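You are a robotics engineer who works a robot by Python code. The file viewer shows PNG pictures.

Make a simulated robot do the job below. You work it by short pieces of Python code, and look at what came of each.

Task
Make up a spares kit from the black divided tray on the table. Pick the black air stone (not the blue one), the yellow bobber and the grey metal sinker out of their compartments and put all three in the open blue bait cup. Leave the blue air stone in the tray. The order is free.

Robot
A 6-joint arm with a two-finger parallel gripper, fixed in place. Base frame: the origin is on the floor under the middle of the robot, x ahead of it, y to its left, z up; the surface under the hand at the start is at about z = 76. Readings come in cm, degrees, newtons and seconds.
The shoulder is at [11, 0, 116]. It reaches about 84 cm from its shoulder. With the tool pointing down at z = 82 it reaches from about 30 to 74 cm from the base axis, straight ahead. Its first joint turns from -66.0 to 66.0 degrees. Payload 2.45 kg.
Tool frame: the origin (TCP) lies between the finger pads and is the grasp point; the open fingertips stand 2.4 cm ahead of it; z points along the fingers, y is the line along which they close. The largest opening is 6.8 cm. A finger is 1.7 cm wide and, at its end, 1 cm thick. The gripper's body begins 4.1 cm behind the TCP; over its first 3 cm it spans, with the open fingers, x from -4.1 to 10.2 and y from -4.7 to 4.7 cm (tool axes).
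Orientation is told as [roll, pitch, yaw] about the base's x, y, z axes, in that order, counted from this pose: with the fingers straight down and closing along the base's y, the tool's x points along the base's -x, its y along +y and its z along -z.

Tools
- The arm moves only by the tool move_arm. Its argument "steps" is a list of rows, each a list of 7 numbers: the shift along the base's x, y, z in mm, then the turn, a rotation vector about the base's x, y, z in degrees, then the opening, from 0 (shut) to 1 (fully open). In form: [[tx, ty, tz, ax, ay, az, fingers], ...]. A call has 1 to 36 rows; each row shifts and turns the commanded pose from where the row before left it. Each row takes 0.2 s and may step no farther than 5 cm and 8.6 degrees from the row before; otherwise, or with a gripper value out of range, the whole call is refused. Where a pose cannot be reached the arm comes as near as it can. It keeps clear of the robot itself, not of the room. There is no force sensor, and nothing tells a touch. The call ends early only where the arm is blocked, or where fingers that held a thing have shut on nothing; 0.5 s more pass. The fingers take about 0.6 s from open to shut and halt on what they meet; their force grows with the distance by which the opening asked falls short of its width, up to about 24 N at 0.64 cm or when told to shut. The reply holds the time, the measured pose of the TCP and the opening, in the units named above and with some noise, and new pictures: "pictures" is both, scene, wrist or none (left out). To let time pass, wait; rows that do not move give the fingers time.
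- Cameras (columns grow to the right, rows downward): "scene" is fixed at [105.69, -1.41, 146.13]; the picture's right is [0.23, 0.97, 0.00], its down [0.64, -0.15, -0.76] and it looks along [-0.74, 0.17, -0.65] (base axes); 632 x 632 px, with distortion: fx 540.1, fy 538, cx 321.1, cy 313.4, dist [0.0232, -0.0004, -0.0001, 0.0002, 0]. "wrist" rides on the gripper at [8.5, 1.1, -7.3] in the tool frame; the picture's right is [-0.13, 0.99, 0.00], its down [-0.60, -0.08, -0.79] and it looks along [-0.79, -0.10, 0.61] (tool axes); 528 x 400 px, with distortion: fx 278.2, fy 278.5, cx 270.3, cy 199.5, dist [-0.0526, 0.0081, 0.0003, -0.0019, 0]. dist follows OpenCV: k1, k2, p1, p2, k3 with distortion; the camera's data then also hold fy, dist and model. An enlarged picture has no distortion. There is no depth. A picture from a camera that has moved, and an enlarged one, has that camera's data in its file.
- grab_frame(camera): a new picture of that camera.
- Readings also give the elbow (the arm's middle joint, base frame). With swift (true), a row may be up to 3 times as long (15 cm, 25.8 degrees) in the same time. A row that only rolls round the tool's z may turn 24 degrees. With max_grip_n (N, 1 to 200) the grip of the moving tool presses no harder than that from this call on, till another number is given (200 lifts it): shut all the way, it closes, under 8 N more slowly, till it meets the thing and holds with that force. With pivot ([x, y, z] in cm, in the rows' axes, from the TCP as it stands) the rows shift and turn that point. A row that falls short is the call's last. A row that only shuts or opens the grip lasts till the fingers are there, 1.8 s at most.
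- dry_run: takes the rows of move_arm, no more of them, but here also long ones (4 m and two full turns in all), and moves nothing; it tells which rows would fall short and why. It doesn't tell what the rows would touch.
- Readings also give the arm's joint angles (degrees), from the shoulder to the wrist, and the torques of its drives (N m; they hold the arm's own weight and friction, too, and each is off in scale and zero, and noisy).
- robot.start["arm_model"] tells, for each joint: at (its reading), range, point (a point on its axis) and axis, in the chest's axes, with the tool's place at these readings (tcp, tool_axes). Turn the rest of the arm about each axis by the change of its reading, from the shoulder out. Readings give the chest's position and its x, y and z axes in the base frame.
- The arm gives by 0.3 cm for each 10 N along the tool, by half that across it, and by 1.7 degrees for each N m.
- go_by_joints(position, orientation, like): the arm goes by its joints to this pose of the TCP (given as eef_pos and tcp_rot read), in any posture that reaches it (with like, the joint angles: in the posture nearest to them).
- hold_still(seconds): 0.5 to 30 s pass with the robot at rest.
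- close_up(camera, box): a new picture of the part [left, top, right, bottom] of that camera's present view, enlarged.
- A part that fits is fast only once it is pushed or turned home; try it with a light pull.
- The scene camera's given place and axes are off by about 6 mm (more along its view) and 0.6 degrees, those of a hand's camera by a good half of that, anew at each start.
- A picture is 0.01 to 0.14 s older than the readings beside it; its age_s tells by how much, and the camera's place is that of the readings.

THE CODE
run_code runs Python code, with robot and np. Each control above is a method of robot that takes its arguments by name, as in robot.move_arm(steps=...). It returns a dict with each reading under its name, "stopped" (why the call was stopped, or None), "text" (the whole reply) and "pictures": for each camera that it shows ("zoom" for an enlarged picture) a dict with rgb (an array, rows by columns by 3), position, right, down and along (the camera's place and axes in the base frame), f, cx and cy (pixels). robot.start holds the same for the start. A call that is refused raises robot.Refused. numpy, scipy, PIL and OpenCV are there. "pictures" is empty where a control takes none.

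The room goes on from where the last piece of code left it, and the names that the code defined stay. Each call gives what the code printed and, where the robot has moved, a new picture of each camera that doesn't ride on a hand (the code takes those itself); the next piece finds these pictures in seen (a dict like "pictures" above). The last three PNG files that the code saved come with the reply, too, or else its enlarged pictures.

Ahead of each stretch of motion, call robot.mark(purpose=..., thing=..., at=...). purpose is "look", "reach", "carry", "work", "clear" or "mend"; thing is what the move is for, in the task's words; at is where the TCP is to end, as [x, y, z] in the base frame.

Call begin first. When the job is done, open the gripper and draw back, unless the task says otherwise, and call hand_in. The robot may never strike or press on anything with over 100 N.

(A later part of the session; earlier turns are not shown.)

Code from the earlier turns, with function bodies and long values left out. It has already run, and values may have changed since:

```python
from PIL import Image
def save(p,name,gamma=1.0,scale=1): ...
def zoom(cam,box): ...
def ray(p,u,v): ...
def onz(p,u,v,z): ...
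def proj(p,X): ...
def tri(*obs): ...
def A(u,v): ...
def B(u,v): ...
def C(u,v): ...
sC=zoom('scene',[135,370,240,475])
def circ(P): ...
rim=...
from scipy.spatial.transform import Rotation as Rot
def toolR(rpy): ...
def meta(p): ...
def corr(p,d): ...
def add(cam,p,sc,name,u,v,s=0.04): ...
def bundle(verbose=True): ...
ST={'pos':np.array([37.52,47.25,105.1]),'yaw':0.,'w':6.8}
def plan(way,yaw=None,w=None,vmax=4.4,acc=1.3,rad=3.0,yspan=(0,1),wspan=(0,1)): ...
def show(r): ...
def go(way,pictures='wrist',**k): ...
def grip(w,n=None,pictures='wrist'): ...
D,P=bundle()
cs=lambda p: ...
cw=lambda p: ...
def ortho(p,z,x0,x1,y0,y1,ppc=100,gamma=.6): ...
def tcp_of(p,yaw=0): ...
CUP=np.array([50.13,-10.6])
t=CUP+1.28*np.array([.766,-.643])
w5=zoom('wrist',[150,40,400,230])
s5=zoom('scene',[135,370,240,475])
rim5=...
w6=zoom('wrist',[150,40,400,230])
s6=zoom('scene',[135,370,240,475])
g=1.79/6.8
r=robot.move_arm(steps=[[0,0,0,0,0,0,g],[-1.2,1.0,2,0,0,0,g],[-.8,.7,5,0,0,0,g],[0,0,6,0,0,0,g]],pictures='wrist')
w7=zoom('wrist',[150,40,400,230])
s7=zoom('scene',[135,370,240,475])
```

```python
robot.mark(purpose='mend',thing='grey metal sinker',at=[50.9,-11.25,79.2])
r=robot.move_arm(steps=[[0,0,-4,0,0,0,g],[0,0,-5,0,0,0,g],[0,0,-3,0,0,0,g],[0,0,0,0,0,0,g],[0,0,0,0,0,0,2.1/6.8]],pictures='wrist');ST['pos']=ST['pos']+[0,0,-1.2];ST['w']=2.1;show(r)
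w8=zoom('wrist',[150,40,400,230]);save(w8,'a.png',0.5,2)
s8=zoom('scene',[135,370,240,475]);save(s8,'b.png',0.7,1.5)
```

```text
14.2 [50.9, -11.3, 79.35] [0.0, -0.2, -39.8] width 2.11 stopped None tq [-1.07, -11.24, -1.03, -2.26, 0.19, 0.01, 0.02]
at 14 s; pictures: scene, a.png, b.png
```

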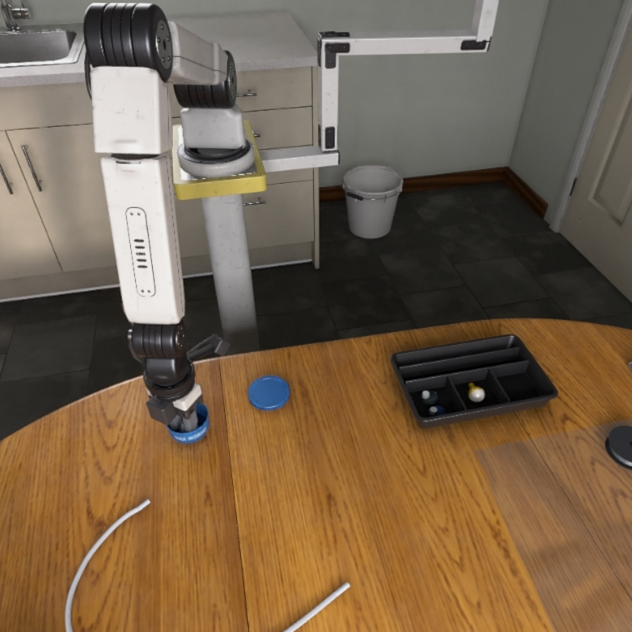

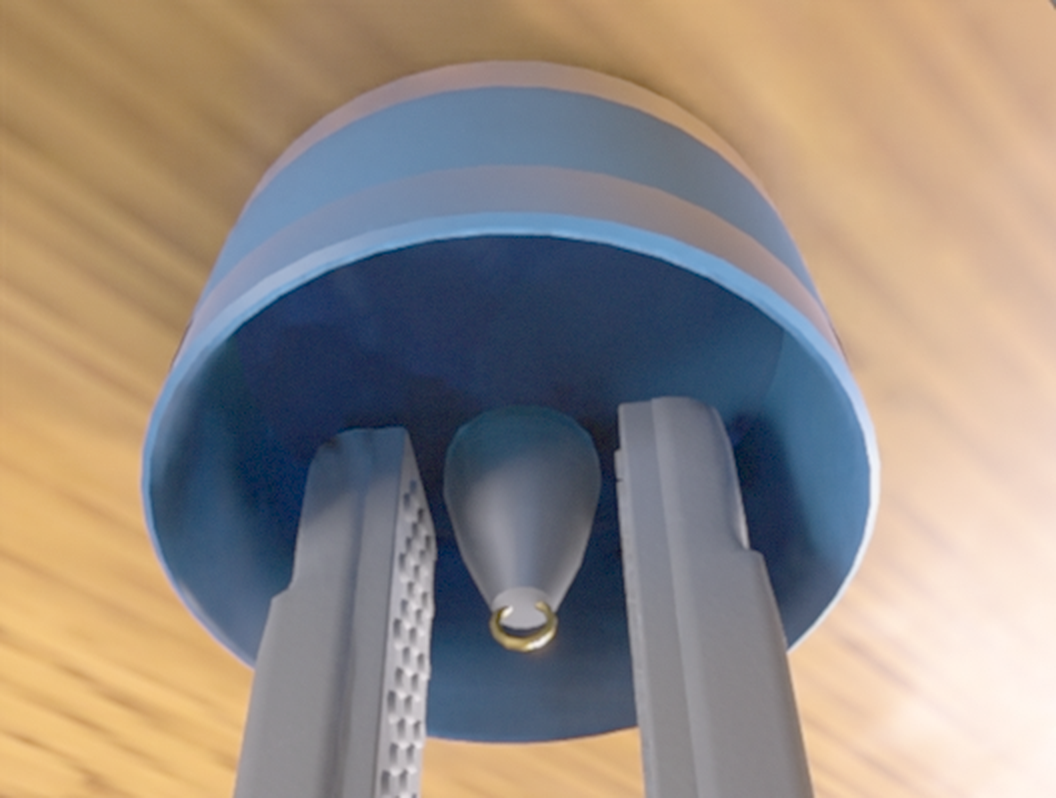

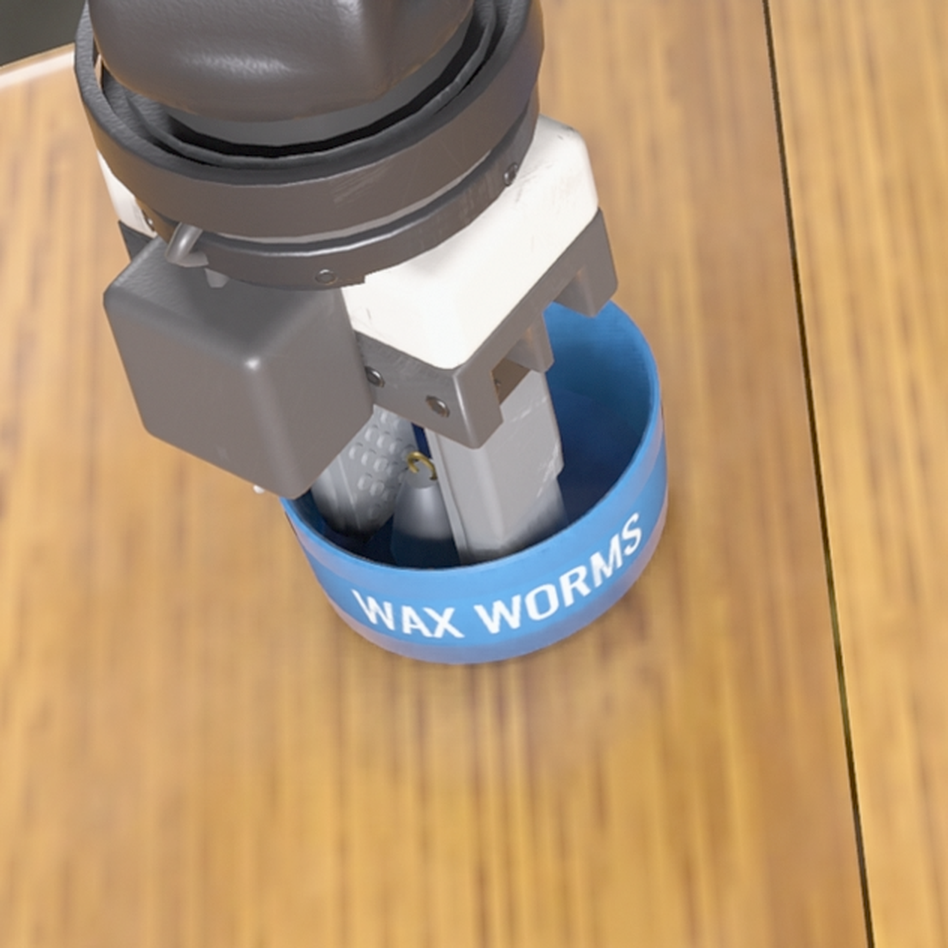

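```python
robot.mark(purpose='reach',thing='black air stone',at=[53.65,28.15,78.9])
p0=ST['pos']
r=go([[p0[0],p0[1],89.5],[53.7,28.27,89.5],[53.7,28.27,84.5]],yaw=0,w=3.5,rad=[(5,8),(8,4)],yspan=(.15,.88),wspan=(.2,.4))
w9=zoom('wrist',[160,10,390,185]);save(w9,'a.png',0.55,2)
s9=zoom('scene',[400,335,505,440]);save(s9,'b.png',0.6,1.5)
s9c=zoom('scene',[135,370,240,475]);save(s9c,'c.png',0.7,1.5)
w9b=zoom('wrist',[300,0,500,150])
print(tcp_of(w9))
```

```text
cmd {'pos': array([53.7 , 28.27, 84.5 ]), 'yaw': 0, 'w': 3.5} 15
17.7 [53.63, 28.26, 84.51] [-0.1, -0.3, 0.0] width 3.34 stopped None tq [-1.16, -12.74, -1.23, -3.17, 0.24, -0.07, 0.01]
[53.67 28.2  84.55]
at 18 s; pictures: scene, a.png, b.png, c.png
```

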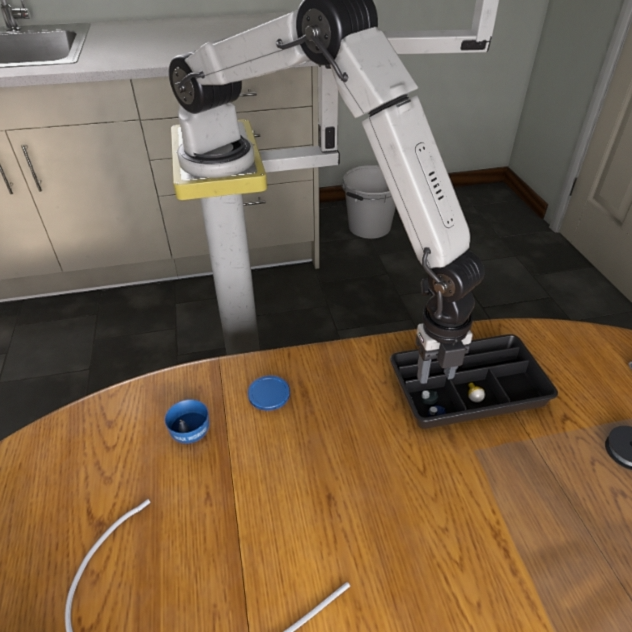

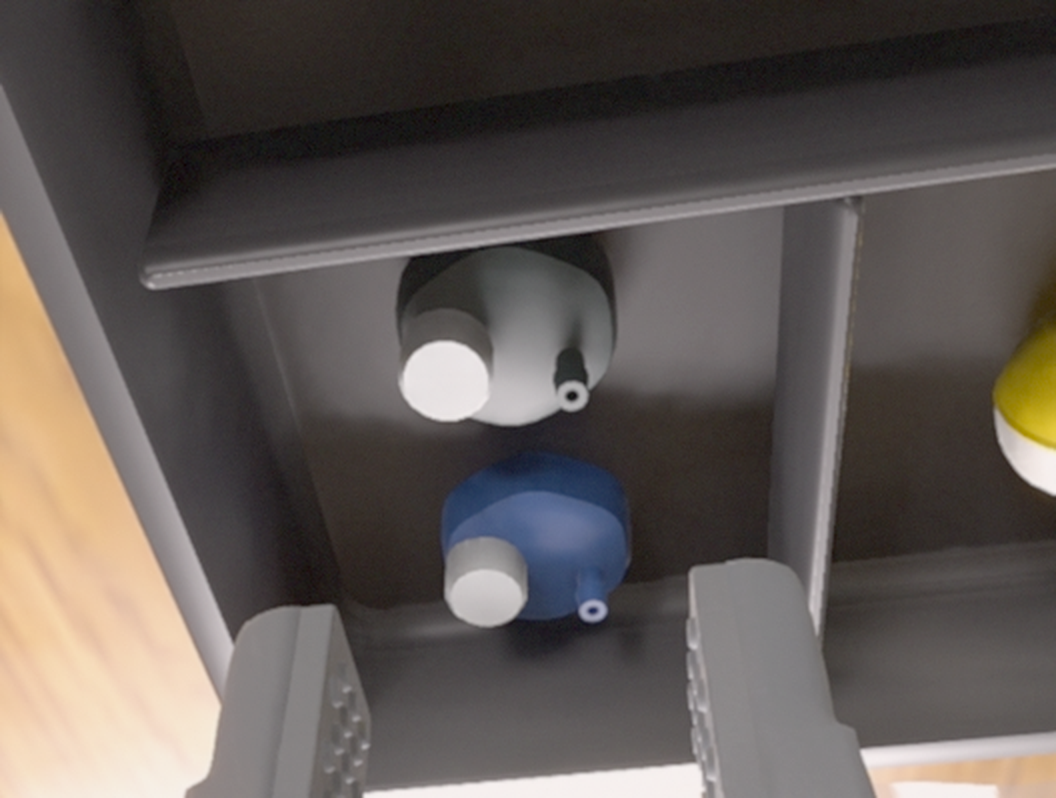

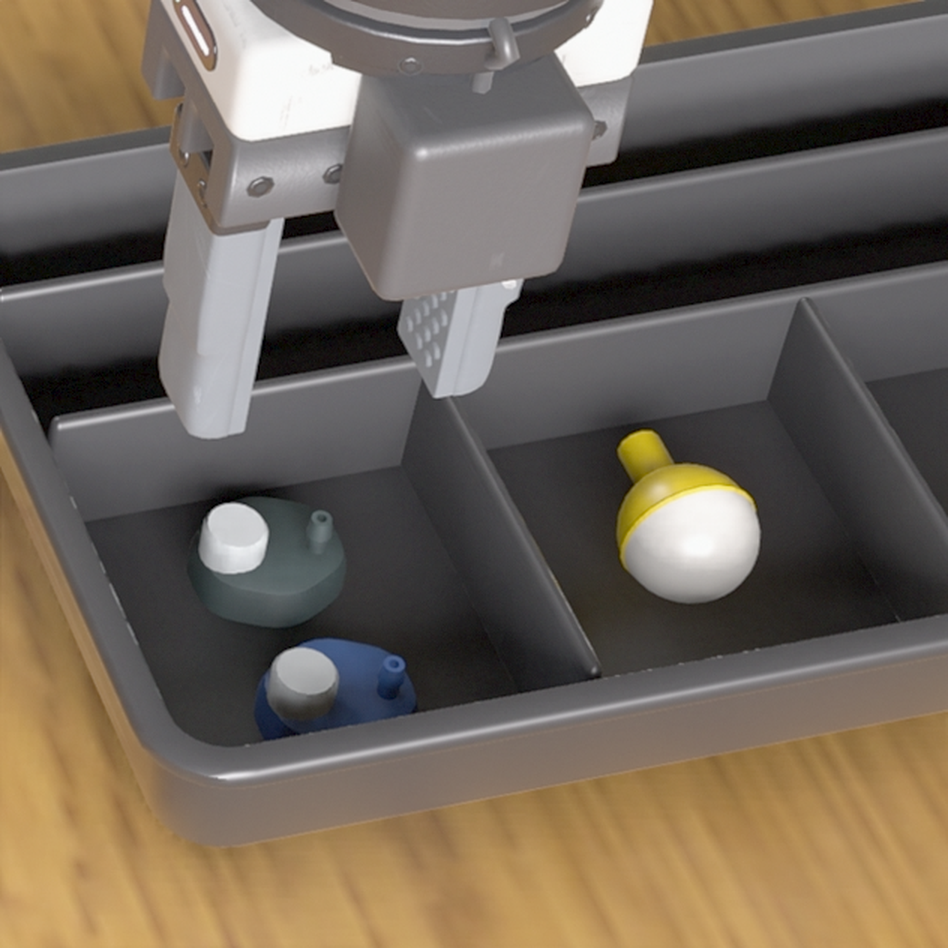

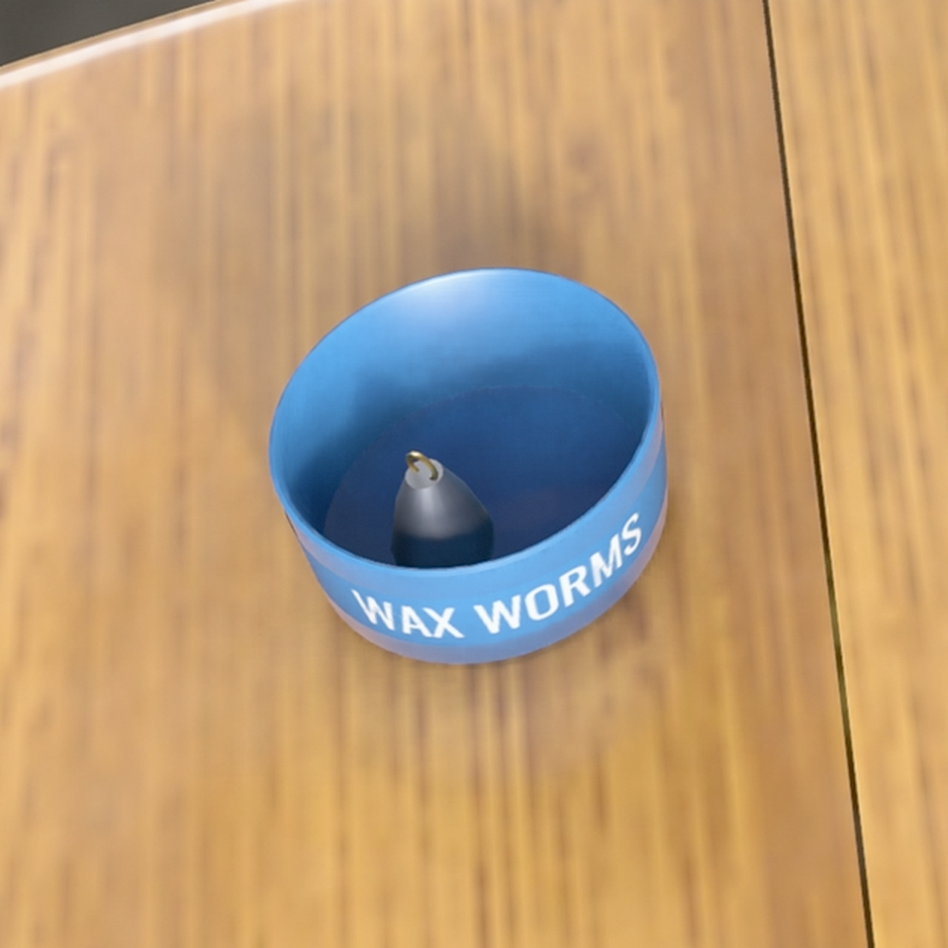

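```python
for k,uv in {'black stone top':(445,380),'black nozzle':(572,396),'blue stone top':(486,597),'blue nozzle':(593,610),'div1 back top':(851,203),'long2 left':(150,280)}.items():
    print(k,P[k],onz(cw(w9),uv[0]/2,uv[1]/2,P[k][2]))
T9=tcp_of(w9);R9=toolR([-.05,-.2,0])
for t,uv in(((-.85,-1.76,2.4),(245,431)),((-.85,1.76,2.4),(435,398)),((.85,1.76,2.4),(397,331))):
    print(uv,proj(cs(s9),T9+R9@np.array(t))*1.5)
for t,uv in(((.85,-1.76,2.4),(335,604)),((.85,1.76,2.4),(690,569))):
    print(uv,proj(cw(w9),T9+R9@np.array(t))*2)
Image.fromarray(np.hstack([ortho(cw(w9),77.25,50.5,59.5,23.5,32.5,70),ortho(cw(w9),76.3,50.5,59.5,23.5,32.5,70)])).save('a.png')
rim9=[(268,452),(285,390),(330,332),(400,287),(490,267),(570,278),(630,317),(661,390),(645,450),(600,505),(530,550),(420,573),(340,555),(290,512)]
print(circ([onz(cs(s9c),u/1.5,v/1.5,78.9) for u,v in rim9]),circ([onz(cs(sC),u/1.5,v/1.5,78.9) for u,v in rim]))
print('ring',onz(cs(s9c),422/1.5,464/1.5,78.9),tri((cs(s9c),422/1.5,464/1.5),(cw(w8),523/2,626/2)))
```

```text
black stone top [53.33 27.39 78.03] [53.12 27.41 78.03]
black nozzle [53.6  28.9  78.17] [53.44 28.91 78.17]
blue stone top [56.74 27.35 78.02] [56.51 27.42 78.02]
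blue nozzle [57.04 28.88 78.18] [56.81 28.91 78.18]
div1 back top [51.32 31.83 79.1 ] [51.13 31.83 79.1 ]
long2 left [51.15 24.6  79.1 ] [50.96 24.72 79.1 ]
(245, 431) [[239.7  429.19]]
(435, 398) [[430.13 396.15]]
(397, 331) [[392.72 326.09]]
(335, 604) [[331.27 598.09]]
(690, 569) [[689.66 560.49]]
(array([ 50.32, -10.68,   3.27]), np.float64(0.04338707348025528)) (array([ 50.17, -10.67,   3.27]), np.float64(0.045061363009792466))
ring [ 51.21 -11.43  78.9 ] (array([ 51.18, -11.42,  78.86]), [0.02, 0.02])
at 18 s; pictures: a.png
```

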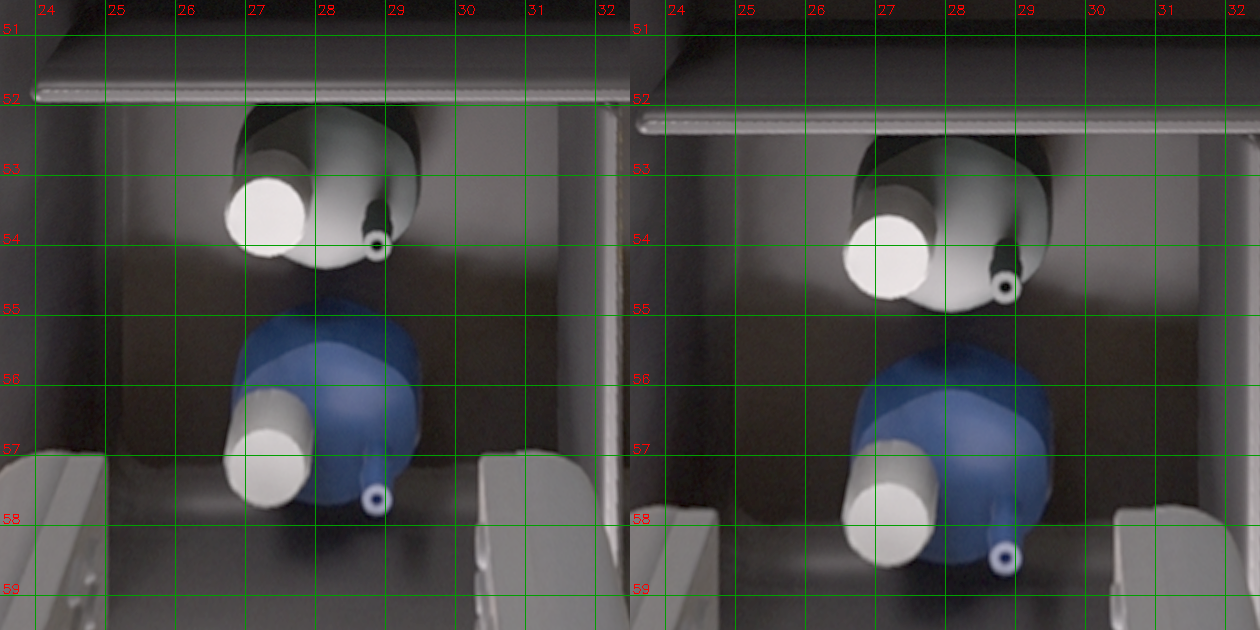

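```python
robot.mark(purpose='reach',thing='black air stone',at=[53.6,28.18,79.0])
ST['w']=3.36
r=go([[53.58,28.2,79.0]],acc=0.7,vmax=2.0)
w10=zoom('wrist',[190,80,370,215]);save(w10,'a.png',0.55,2)
s10=zoom('scene',[400,335,505,440]);save(s10,'b.png',0.6,1.5)
print(tcp_of(w10))
```

```text
cmd {'pos': array([53.58, 28.2 , 79.  ]), 'yaw': 0, 'w': 3.36} 6
19.2 [53.52, 28.24, 78.95] [-0.1, -0.2, 0.0] width 3.34 stopped None tq [-0.85, -12.76, -1.22, -3.69, 0.17, -0.03, 0.03]
[53.49 28.38 78.86]
at 19 s; pictures: scene, a.png, b.png
```

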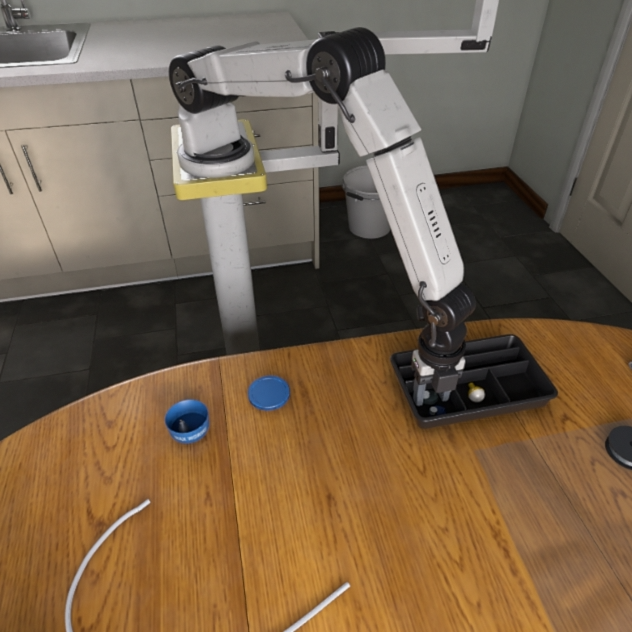

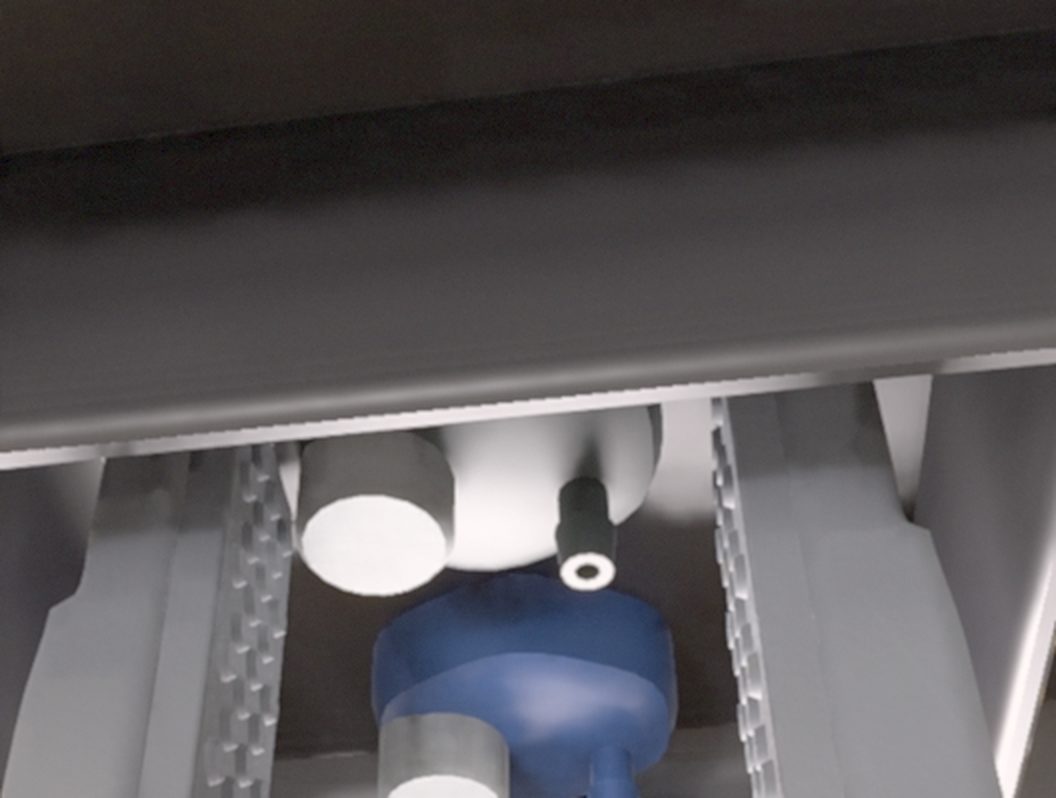

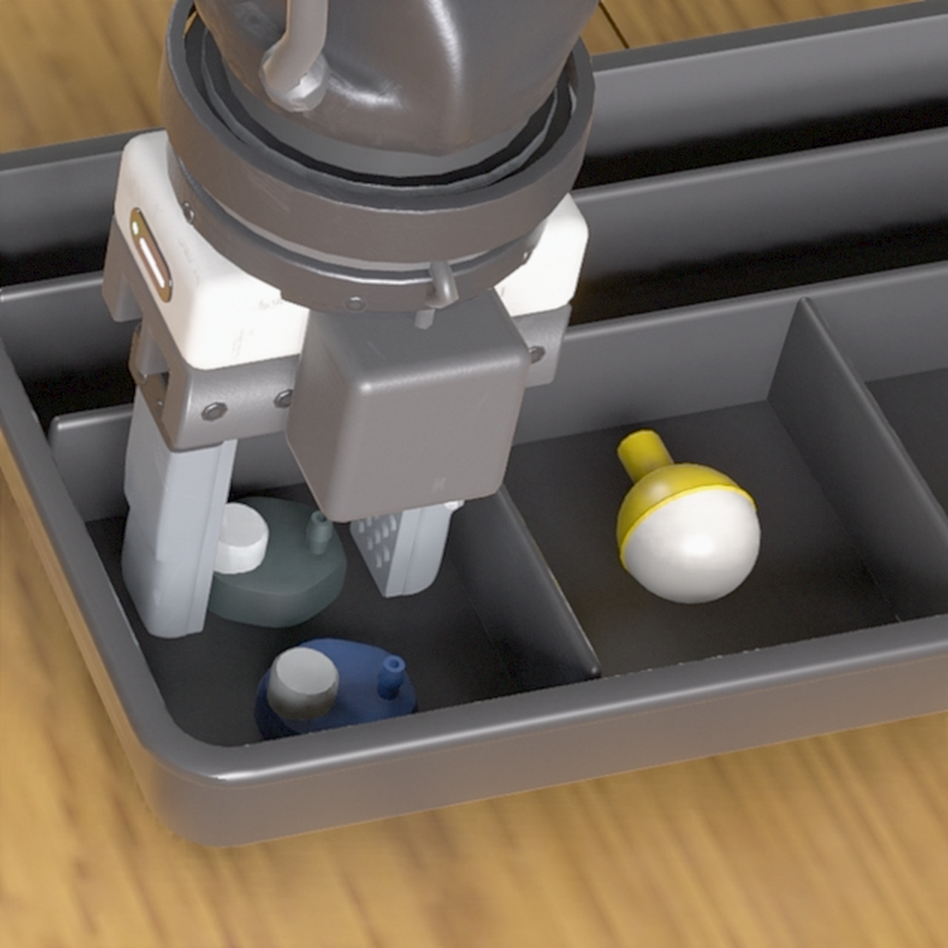

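```python
r=grip(0,n=12)
w11=zoom('wrist',[190,80,370,215]);save(w11,'a.png',0.55,2)
s11=zoom('scene',[400,335,505,440]);save(s11,'b.png',0.6,1.5)
```

```text
20.0 [53.53, 28.25, 78.96] [0.0, -0.3, 0.0] width 2.62 stopped None tq [-1.01, -12.91, -0.81, -3.45, 0.15, 0.05, 0.02]
at 20 s; pictures: scene, a.png, b.png
```

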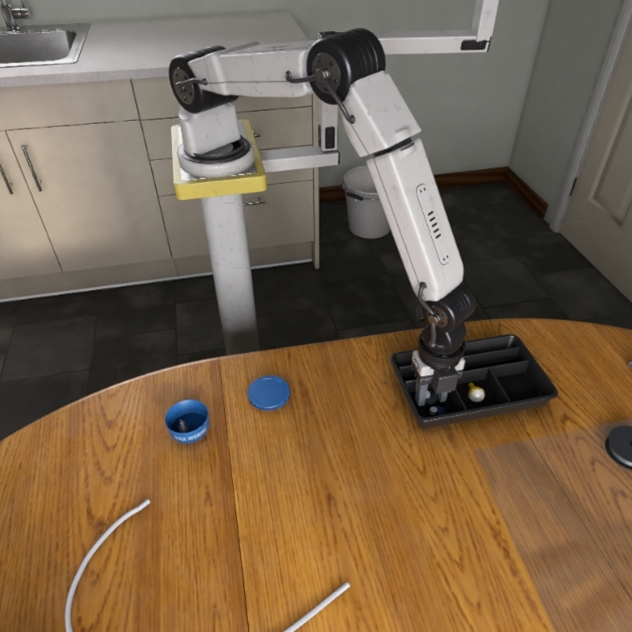

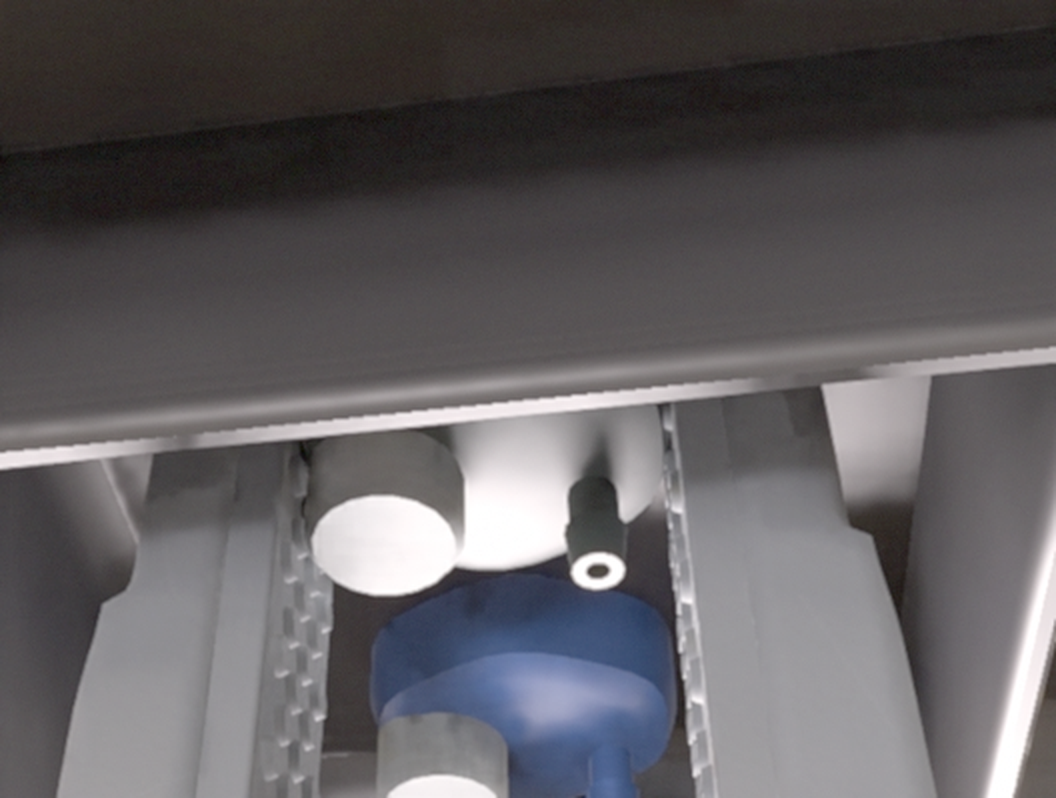

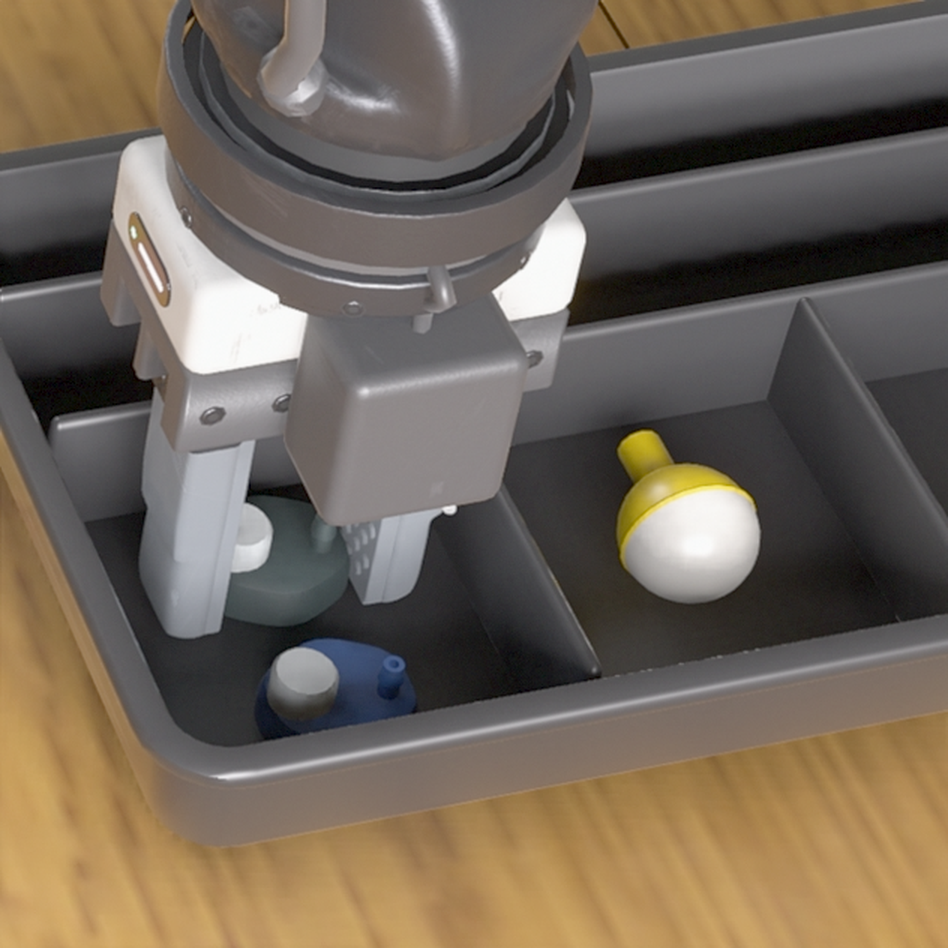

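```python
robot.mark(purpose='carry',thing='black air stone',at=[49.85,-10.5,79.9])
p0=ST['pos']
r=go([[p0[0],p0[1],89.5],[49.85,-10.5,89.5],[49.85,-10.5,83.3]],yaw=-14,rad=[(5,8),(8,4)],yspan=(.15,.88))
w12=zoom('wrist',[150,15,400,205]);save(w12,'a.png',0.6,2)
s12=zoom('scene',[135,360,240,465]);save(s12,'b.png',0.7,1.5)
print(tcp_of(w12,-14))
```

```text
cmd {'pos': array([ 49.85, -10.5 ,  83.3 ]), 'yaw': -14, 'w': 0} 15
23.5 [49.76, -10.53, 83.41] [0.1, 0.1, -13.9] width 2.62 stopped None tq [-0.8, -10.7, -1.23, -2.1, 0.2, 0.0, 0.01]
[ 49.78 -10.43  83.38]
at 23 s; pictures: scene, a.png, b.png
```

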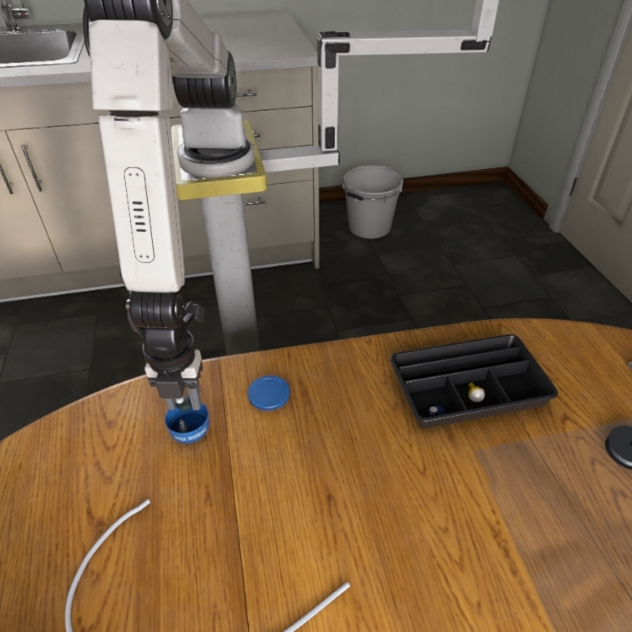

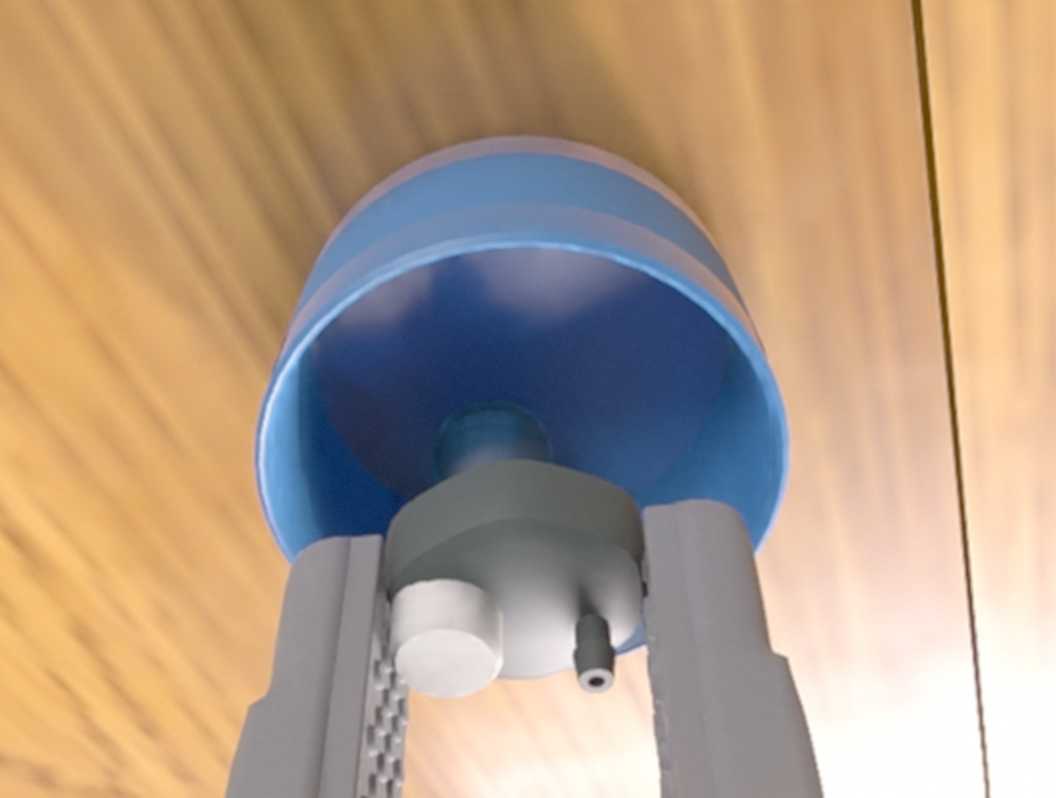

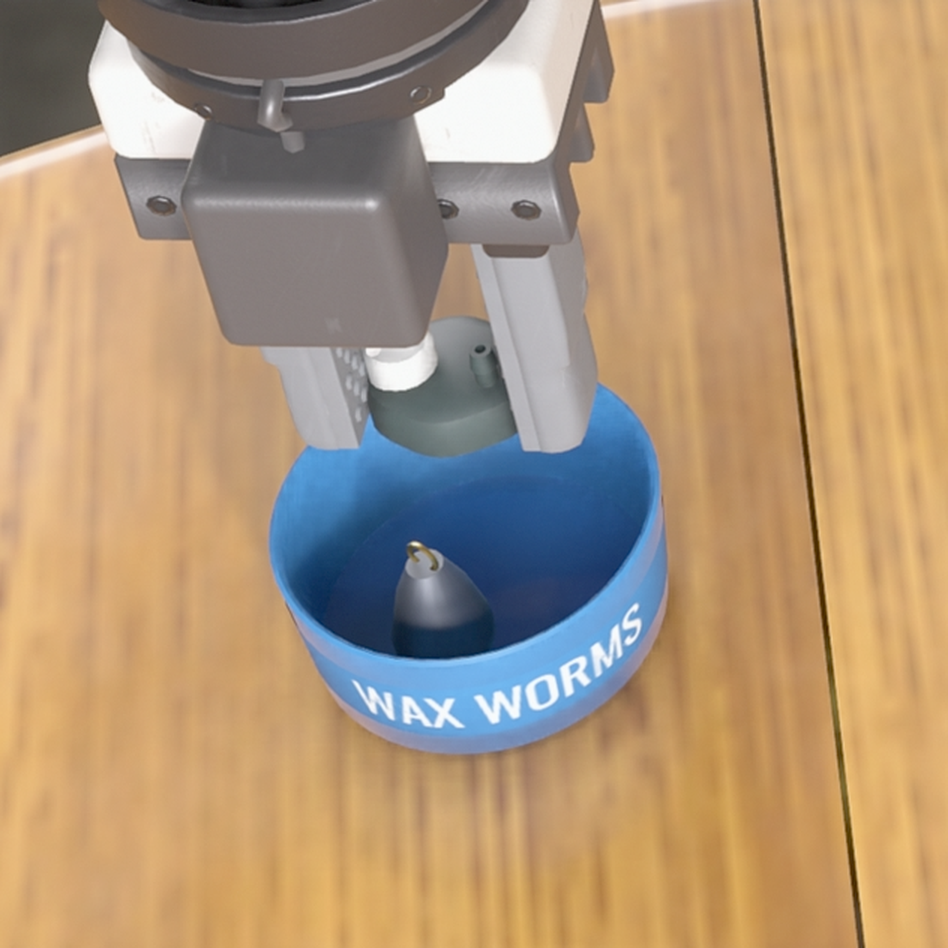

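```python
rim12=[(254,455),(270,380),(310,320),(400,258),(515,234),(620,247),(700,290),(760,355),(789,445),(780,505),(760,545),(285,555),(262,510)]
T12=tcp_of(w12,-14);Rz=Rot.from_euler('z',14,degrees=True)
for z in (78.8,78.9,79.0,79.1):
    c,e=circ([onz(cw(w12),u/2,v/2,z) for u,v in rim12]);print(z,c,e,'rel',Rz.apply([c[0]-T12[0],c[1]-T12[1],0]))
R12=toolR([0,0,-14])
for t,uv in(((-.85,-1.4,2.4),(359,447)),((-.85,1.4,2.4),(522,450))):
    print(uv,proj(cs(s12),T12+R12@np.array(t))*1.5)
for t,uv in(((.85,-1.4,2.4),(382,535)),((.85,1.4,2.4),(643,508))):
    print(uv,proj(cw(w12),T12+R12@np.array(t))*2)
n,e=tri((cs(s12),481/1.5,349/1.5),(cw(w12),596/2,681/2));print('nozzle',n,e,Rz.apply(n-T12))
print('sinker rel',Rz.apply(np.array([51.18,-11.42,78.86])-T12))
# what the geometry was at the earlier wall contact
T5=tcp_of(w5,-40);c,e=circ([onz(cw(w5),u/2,v/2,78.97) for u,v in rim5]);print(c,Rot.from_euler('z',40,degrees=True).apply([c[0]-T5[0],c[1]-T5[1],0]))
# finger outline in the tool frame
for uv in [(290,565),(270,695),(250,705),(228,797),(745,525),(770,650),(788,658),(820,797)]:
    o,d=ray(cw(w12),uv[0]/2,uv[1]/2);o=R12.T@(o-T12);d=R12.T@d;print(uv,o+d*(.75-o[0])/d[0])
```

```text
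78.8 [ 50.27 -10.52   3.32] 0.018539548081612622 rel [0.5  0.03 0.  ]
78.9 [ 50.2  -10.5    3.29] 0.018379177842794192 rel [0.42 0.04 0.  ]
79.0 [ 50.13 -10.47   3.26] 0.01821880760036798 rel [0.34 0.04 0.  ]
79.1 [ 50.05 -10.44   3.23] 0.018058437365883417 rel [0.27 0.05 0.  ]
(359, 447) [[366.1  439.37]]
(522, 450) [[531.66 442.66]]
(382, 535) [[374.68 535.84]]
(643, 508) [[637.97 509.02]]
nozzle [50.06 -9.74 82.5 ] [0.1, 0.1] [ 0.11  0.73 -0.88]
sinker rel [ 1.6  -0.62 -4.52]
[ 50.1  -10.58   3.28] [-1.3   0.06  0.  ]
(290, 565) [ 0.75 -2.33  2.19]
(270, 695) [ 0.75 -2.31  0.33]
(250, 705) [ 0.75 -2.5   0.22]
(228, 797) [ 0.75 -2.55 -0.88]
(745, 525) [0.75 2.47 2.1 ]
(770, 650) [0.75 2.47 0.34]
(788, 658) [0.75 2.61 0.22]
(820, 797) [ 0.75  2.64 -1.38]
at 23 s; pictures: none, as the robot has not moved
```

```python
t=ST['pos'][:2]-0.13*np.array([.970,-.242])+[0,-0.02]
robot.mark(purpose='carry',thing='black air stone',at=[float(t[0]),float(t[1]),80.1])
r=go([[t[0],t[1],80.05]],acc=0.6,vmax=1.5)
w13=zoom('wrist',[150,70,400,260]);save(w13,'a.png',0.5,2)
s13=zoom('scene',[135,360,240,465]);save(s13,'b.png',0.7,1.5)
print(tcp_of(w13,-14))
```

```text
cmd {'pos': array([ 49.72, -10.49,  80.05]), 'yaw': -14, 'w': 0} 5
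24.8 [49.8, -10.53, 80.22] [0.1, 0.1, -13.9] width 2.62 stopped None tq [-0.86, -10.9, -1.23, -1.85, 0.24, -0.01, -0.01]
[ 49.78 -10.36  80.2 ]
at 25 s; pictures: scene, a.png, b.png
```

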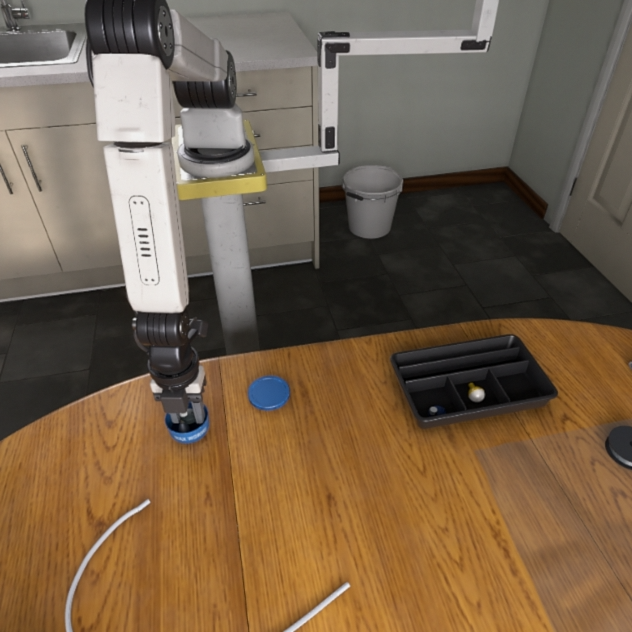

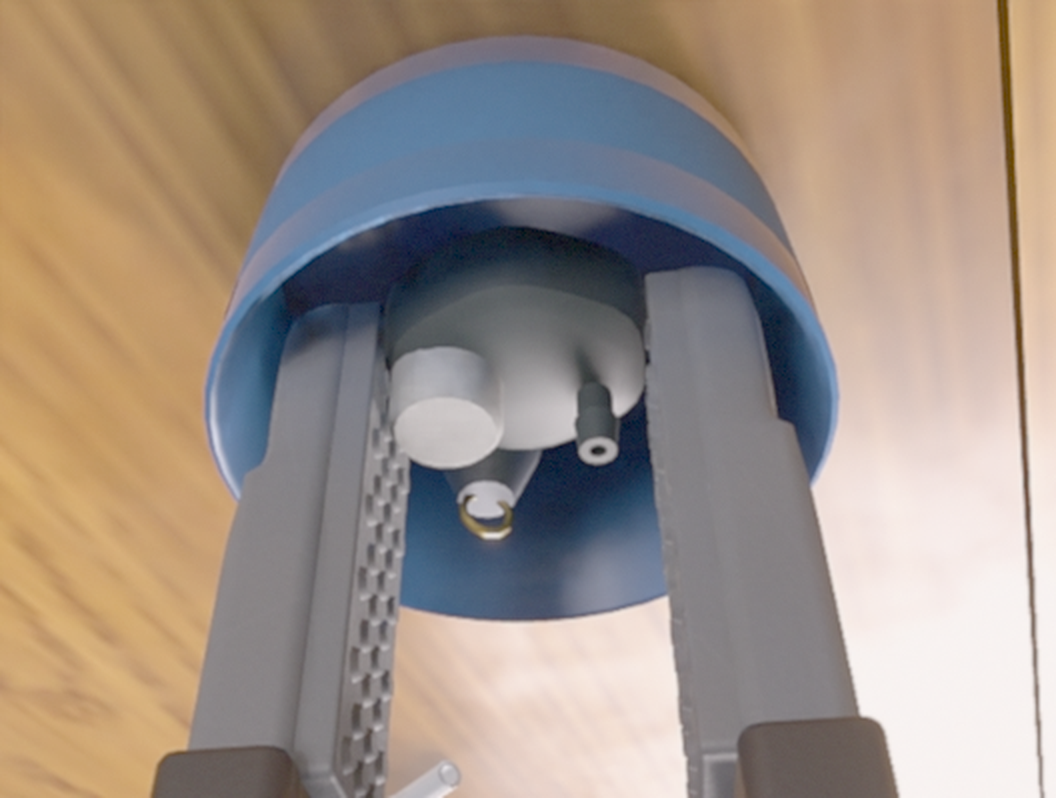

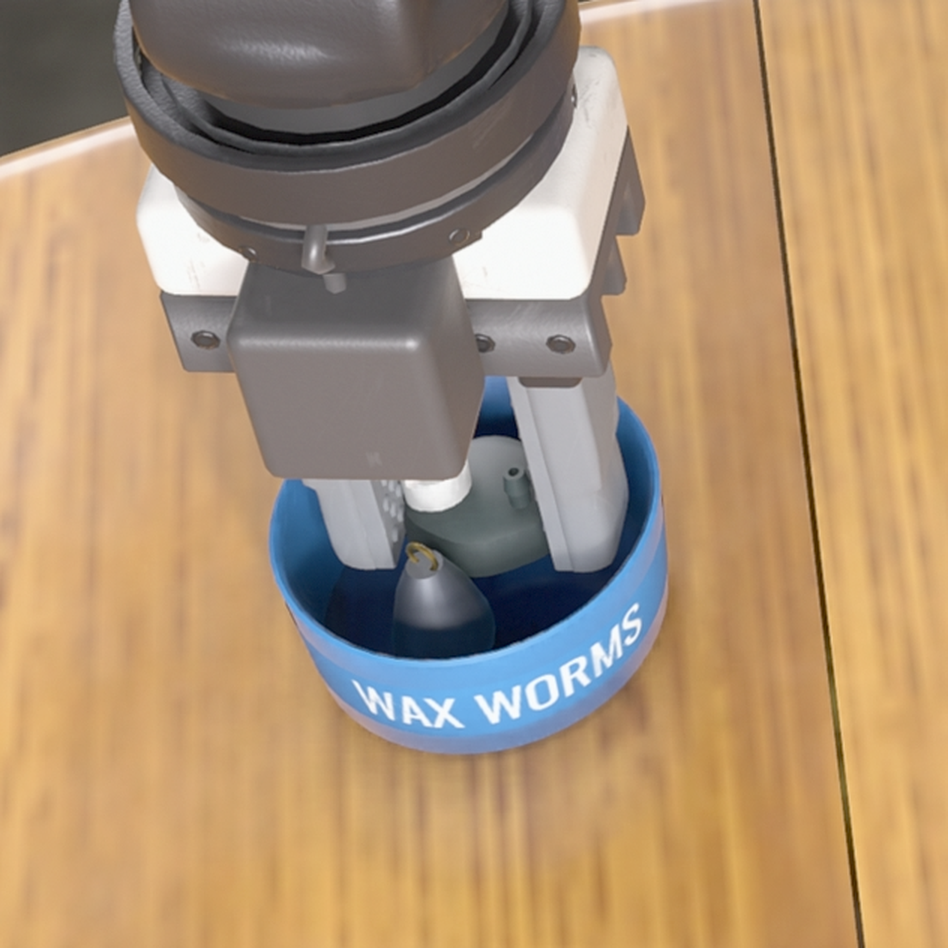

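```python
rim13=[(205,400),(225,325),(280,262),(380,205),(515,181),(640,195),(730,236),(805,305),(839,395),(828,450),(600,612),(520,620),(440,614),(220,470)]
T13=tcp_of(w13,-14)
for z in (78.9,79.0):
    c,e=circ([onz(cw(w13),u/2,v/2,z) for u,v in rim13]);print(z,c,e,'rel',Rz.apply([c[0]-T13[0],c[1]-T13[1],0]))
robot.mark(purpose='clear',thing='black air stone',at=[49.75,-10.5,80.1])
r=grip(2.97)
w14=zoom('wrist',[150,70,400,260]);save(w14,'a.png',0.5,2)
s14=zoom('scene',[135,360,240,465]);save(s14,'b.png',0.6,1.5)
```

```text
78.9 [ 50.15 -10.44   3.29] 0.01888230466120211 rel [0.38 0.01 0.  ]
79.0 [ 50.05 -10.4    3.26] 0.018654271700763392 rel [0.27 0.02 0.  ]
25.4 [49.79, -10.54, 80.22] [0.1, 0.1, -13.9] width 3.01 stopped None tq [-1.0, -10.87, -1.03, -1.73, 0.17, 0.02, 0.03]
at 25 s; pictures: scene, a.png, b.png
```

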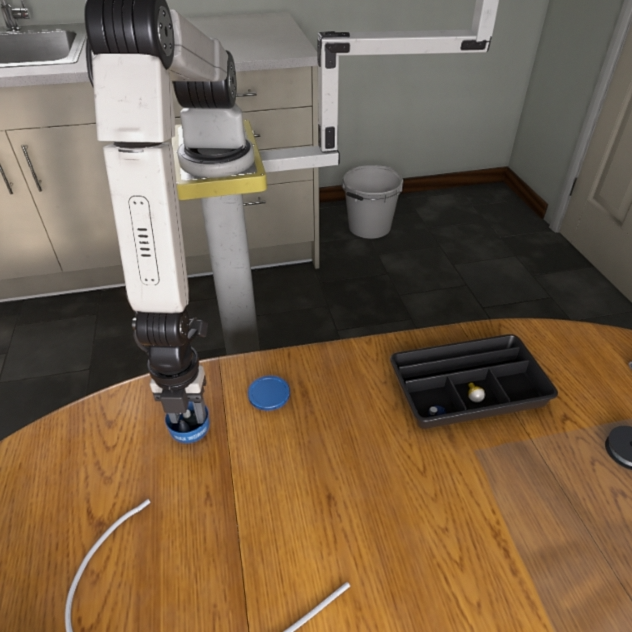

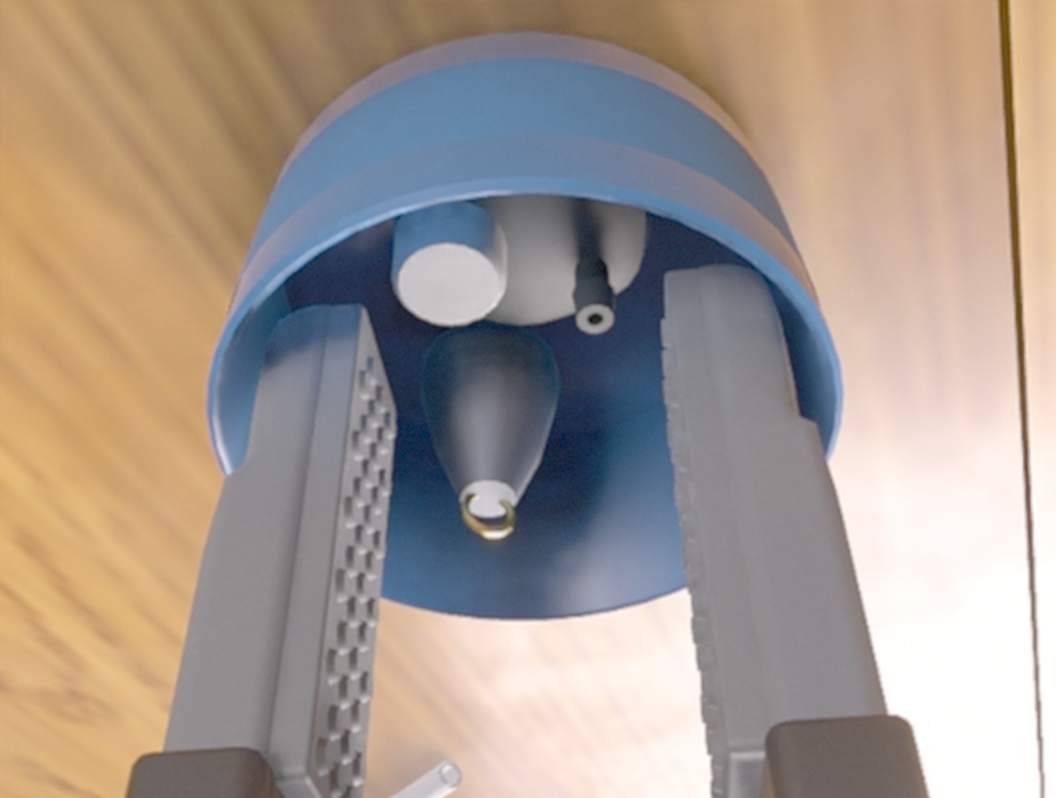

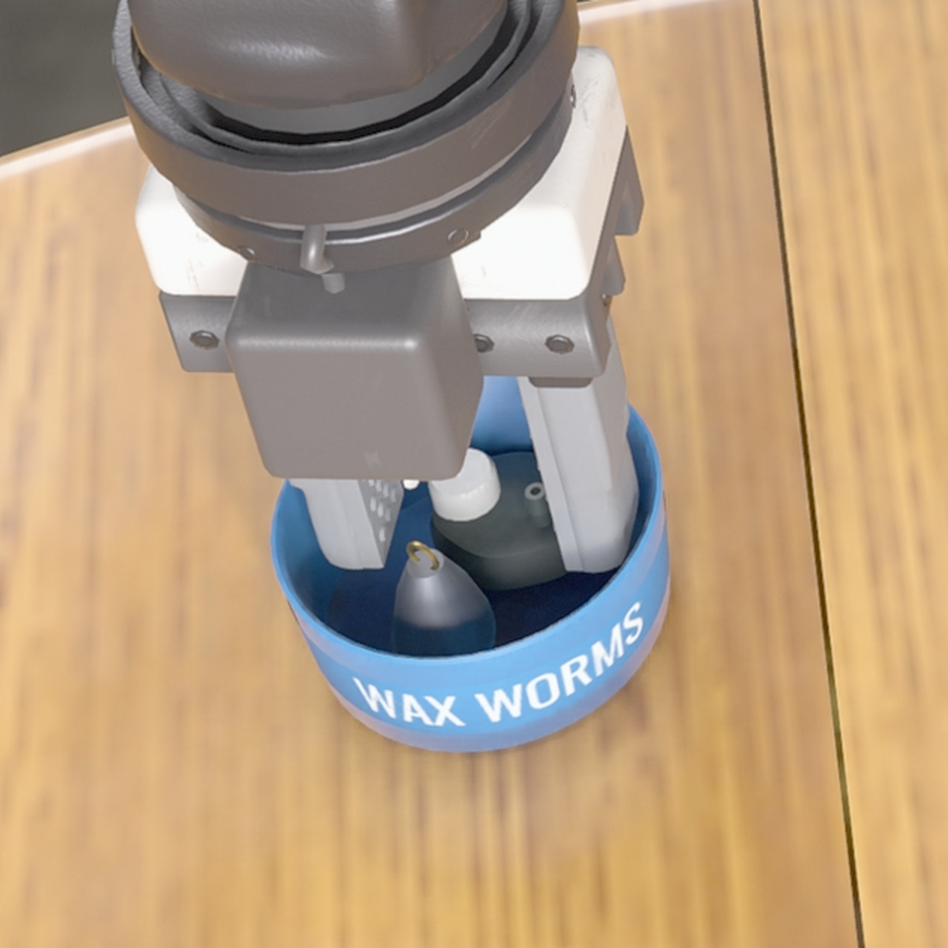

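```python
robot.mark(purpose='reach',thing='yellow bobber',at=[54.9,35.55,79.4])
p0=ST['pos']
r=go([[p0[0]+.1,p0[1],89.5],[54.85,35.58,89.5],[54.85,35.58,84.5]],yaw=0,w=3.6,rad=[(5,8),(8,4)],yspan=(.15,.88),wspan=(.25,.251))
w15=zoom('wrist',[160,10,390,185]);save(w15,'a.png',0.55,2)
s15=zoom('scene',[425,325,530,430]);save(s15,'b.png',0.6,1.5)
s15c=zoom('scene',[135,370,240,475]);save(s15c,'c.png',0.6,1.5)
print(tcp_of(w15),proj(cw(w15),P['bobber c'])*2)
```

```text
cmd {'pos': array([54.85, 35.58, 84.5 ]), 'yaw': 0, 'w': 3.6} 17
29.2 [54.76, 35.72, 84.37] [0.1, -0.2, 0.1] width 3.6 stopped None tq [-1.3, -13.67, -1.02, -4.05, 0.25, -0.06, -0.02]
[54.8  35.72 84.27] [[505.48 415.03]]
at 29 s; pictures: scene, a.png, b.png, c.png
```

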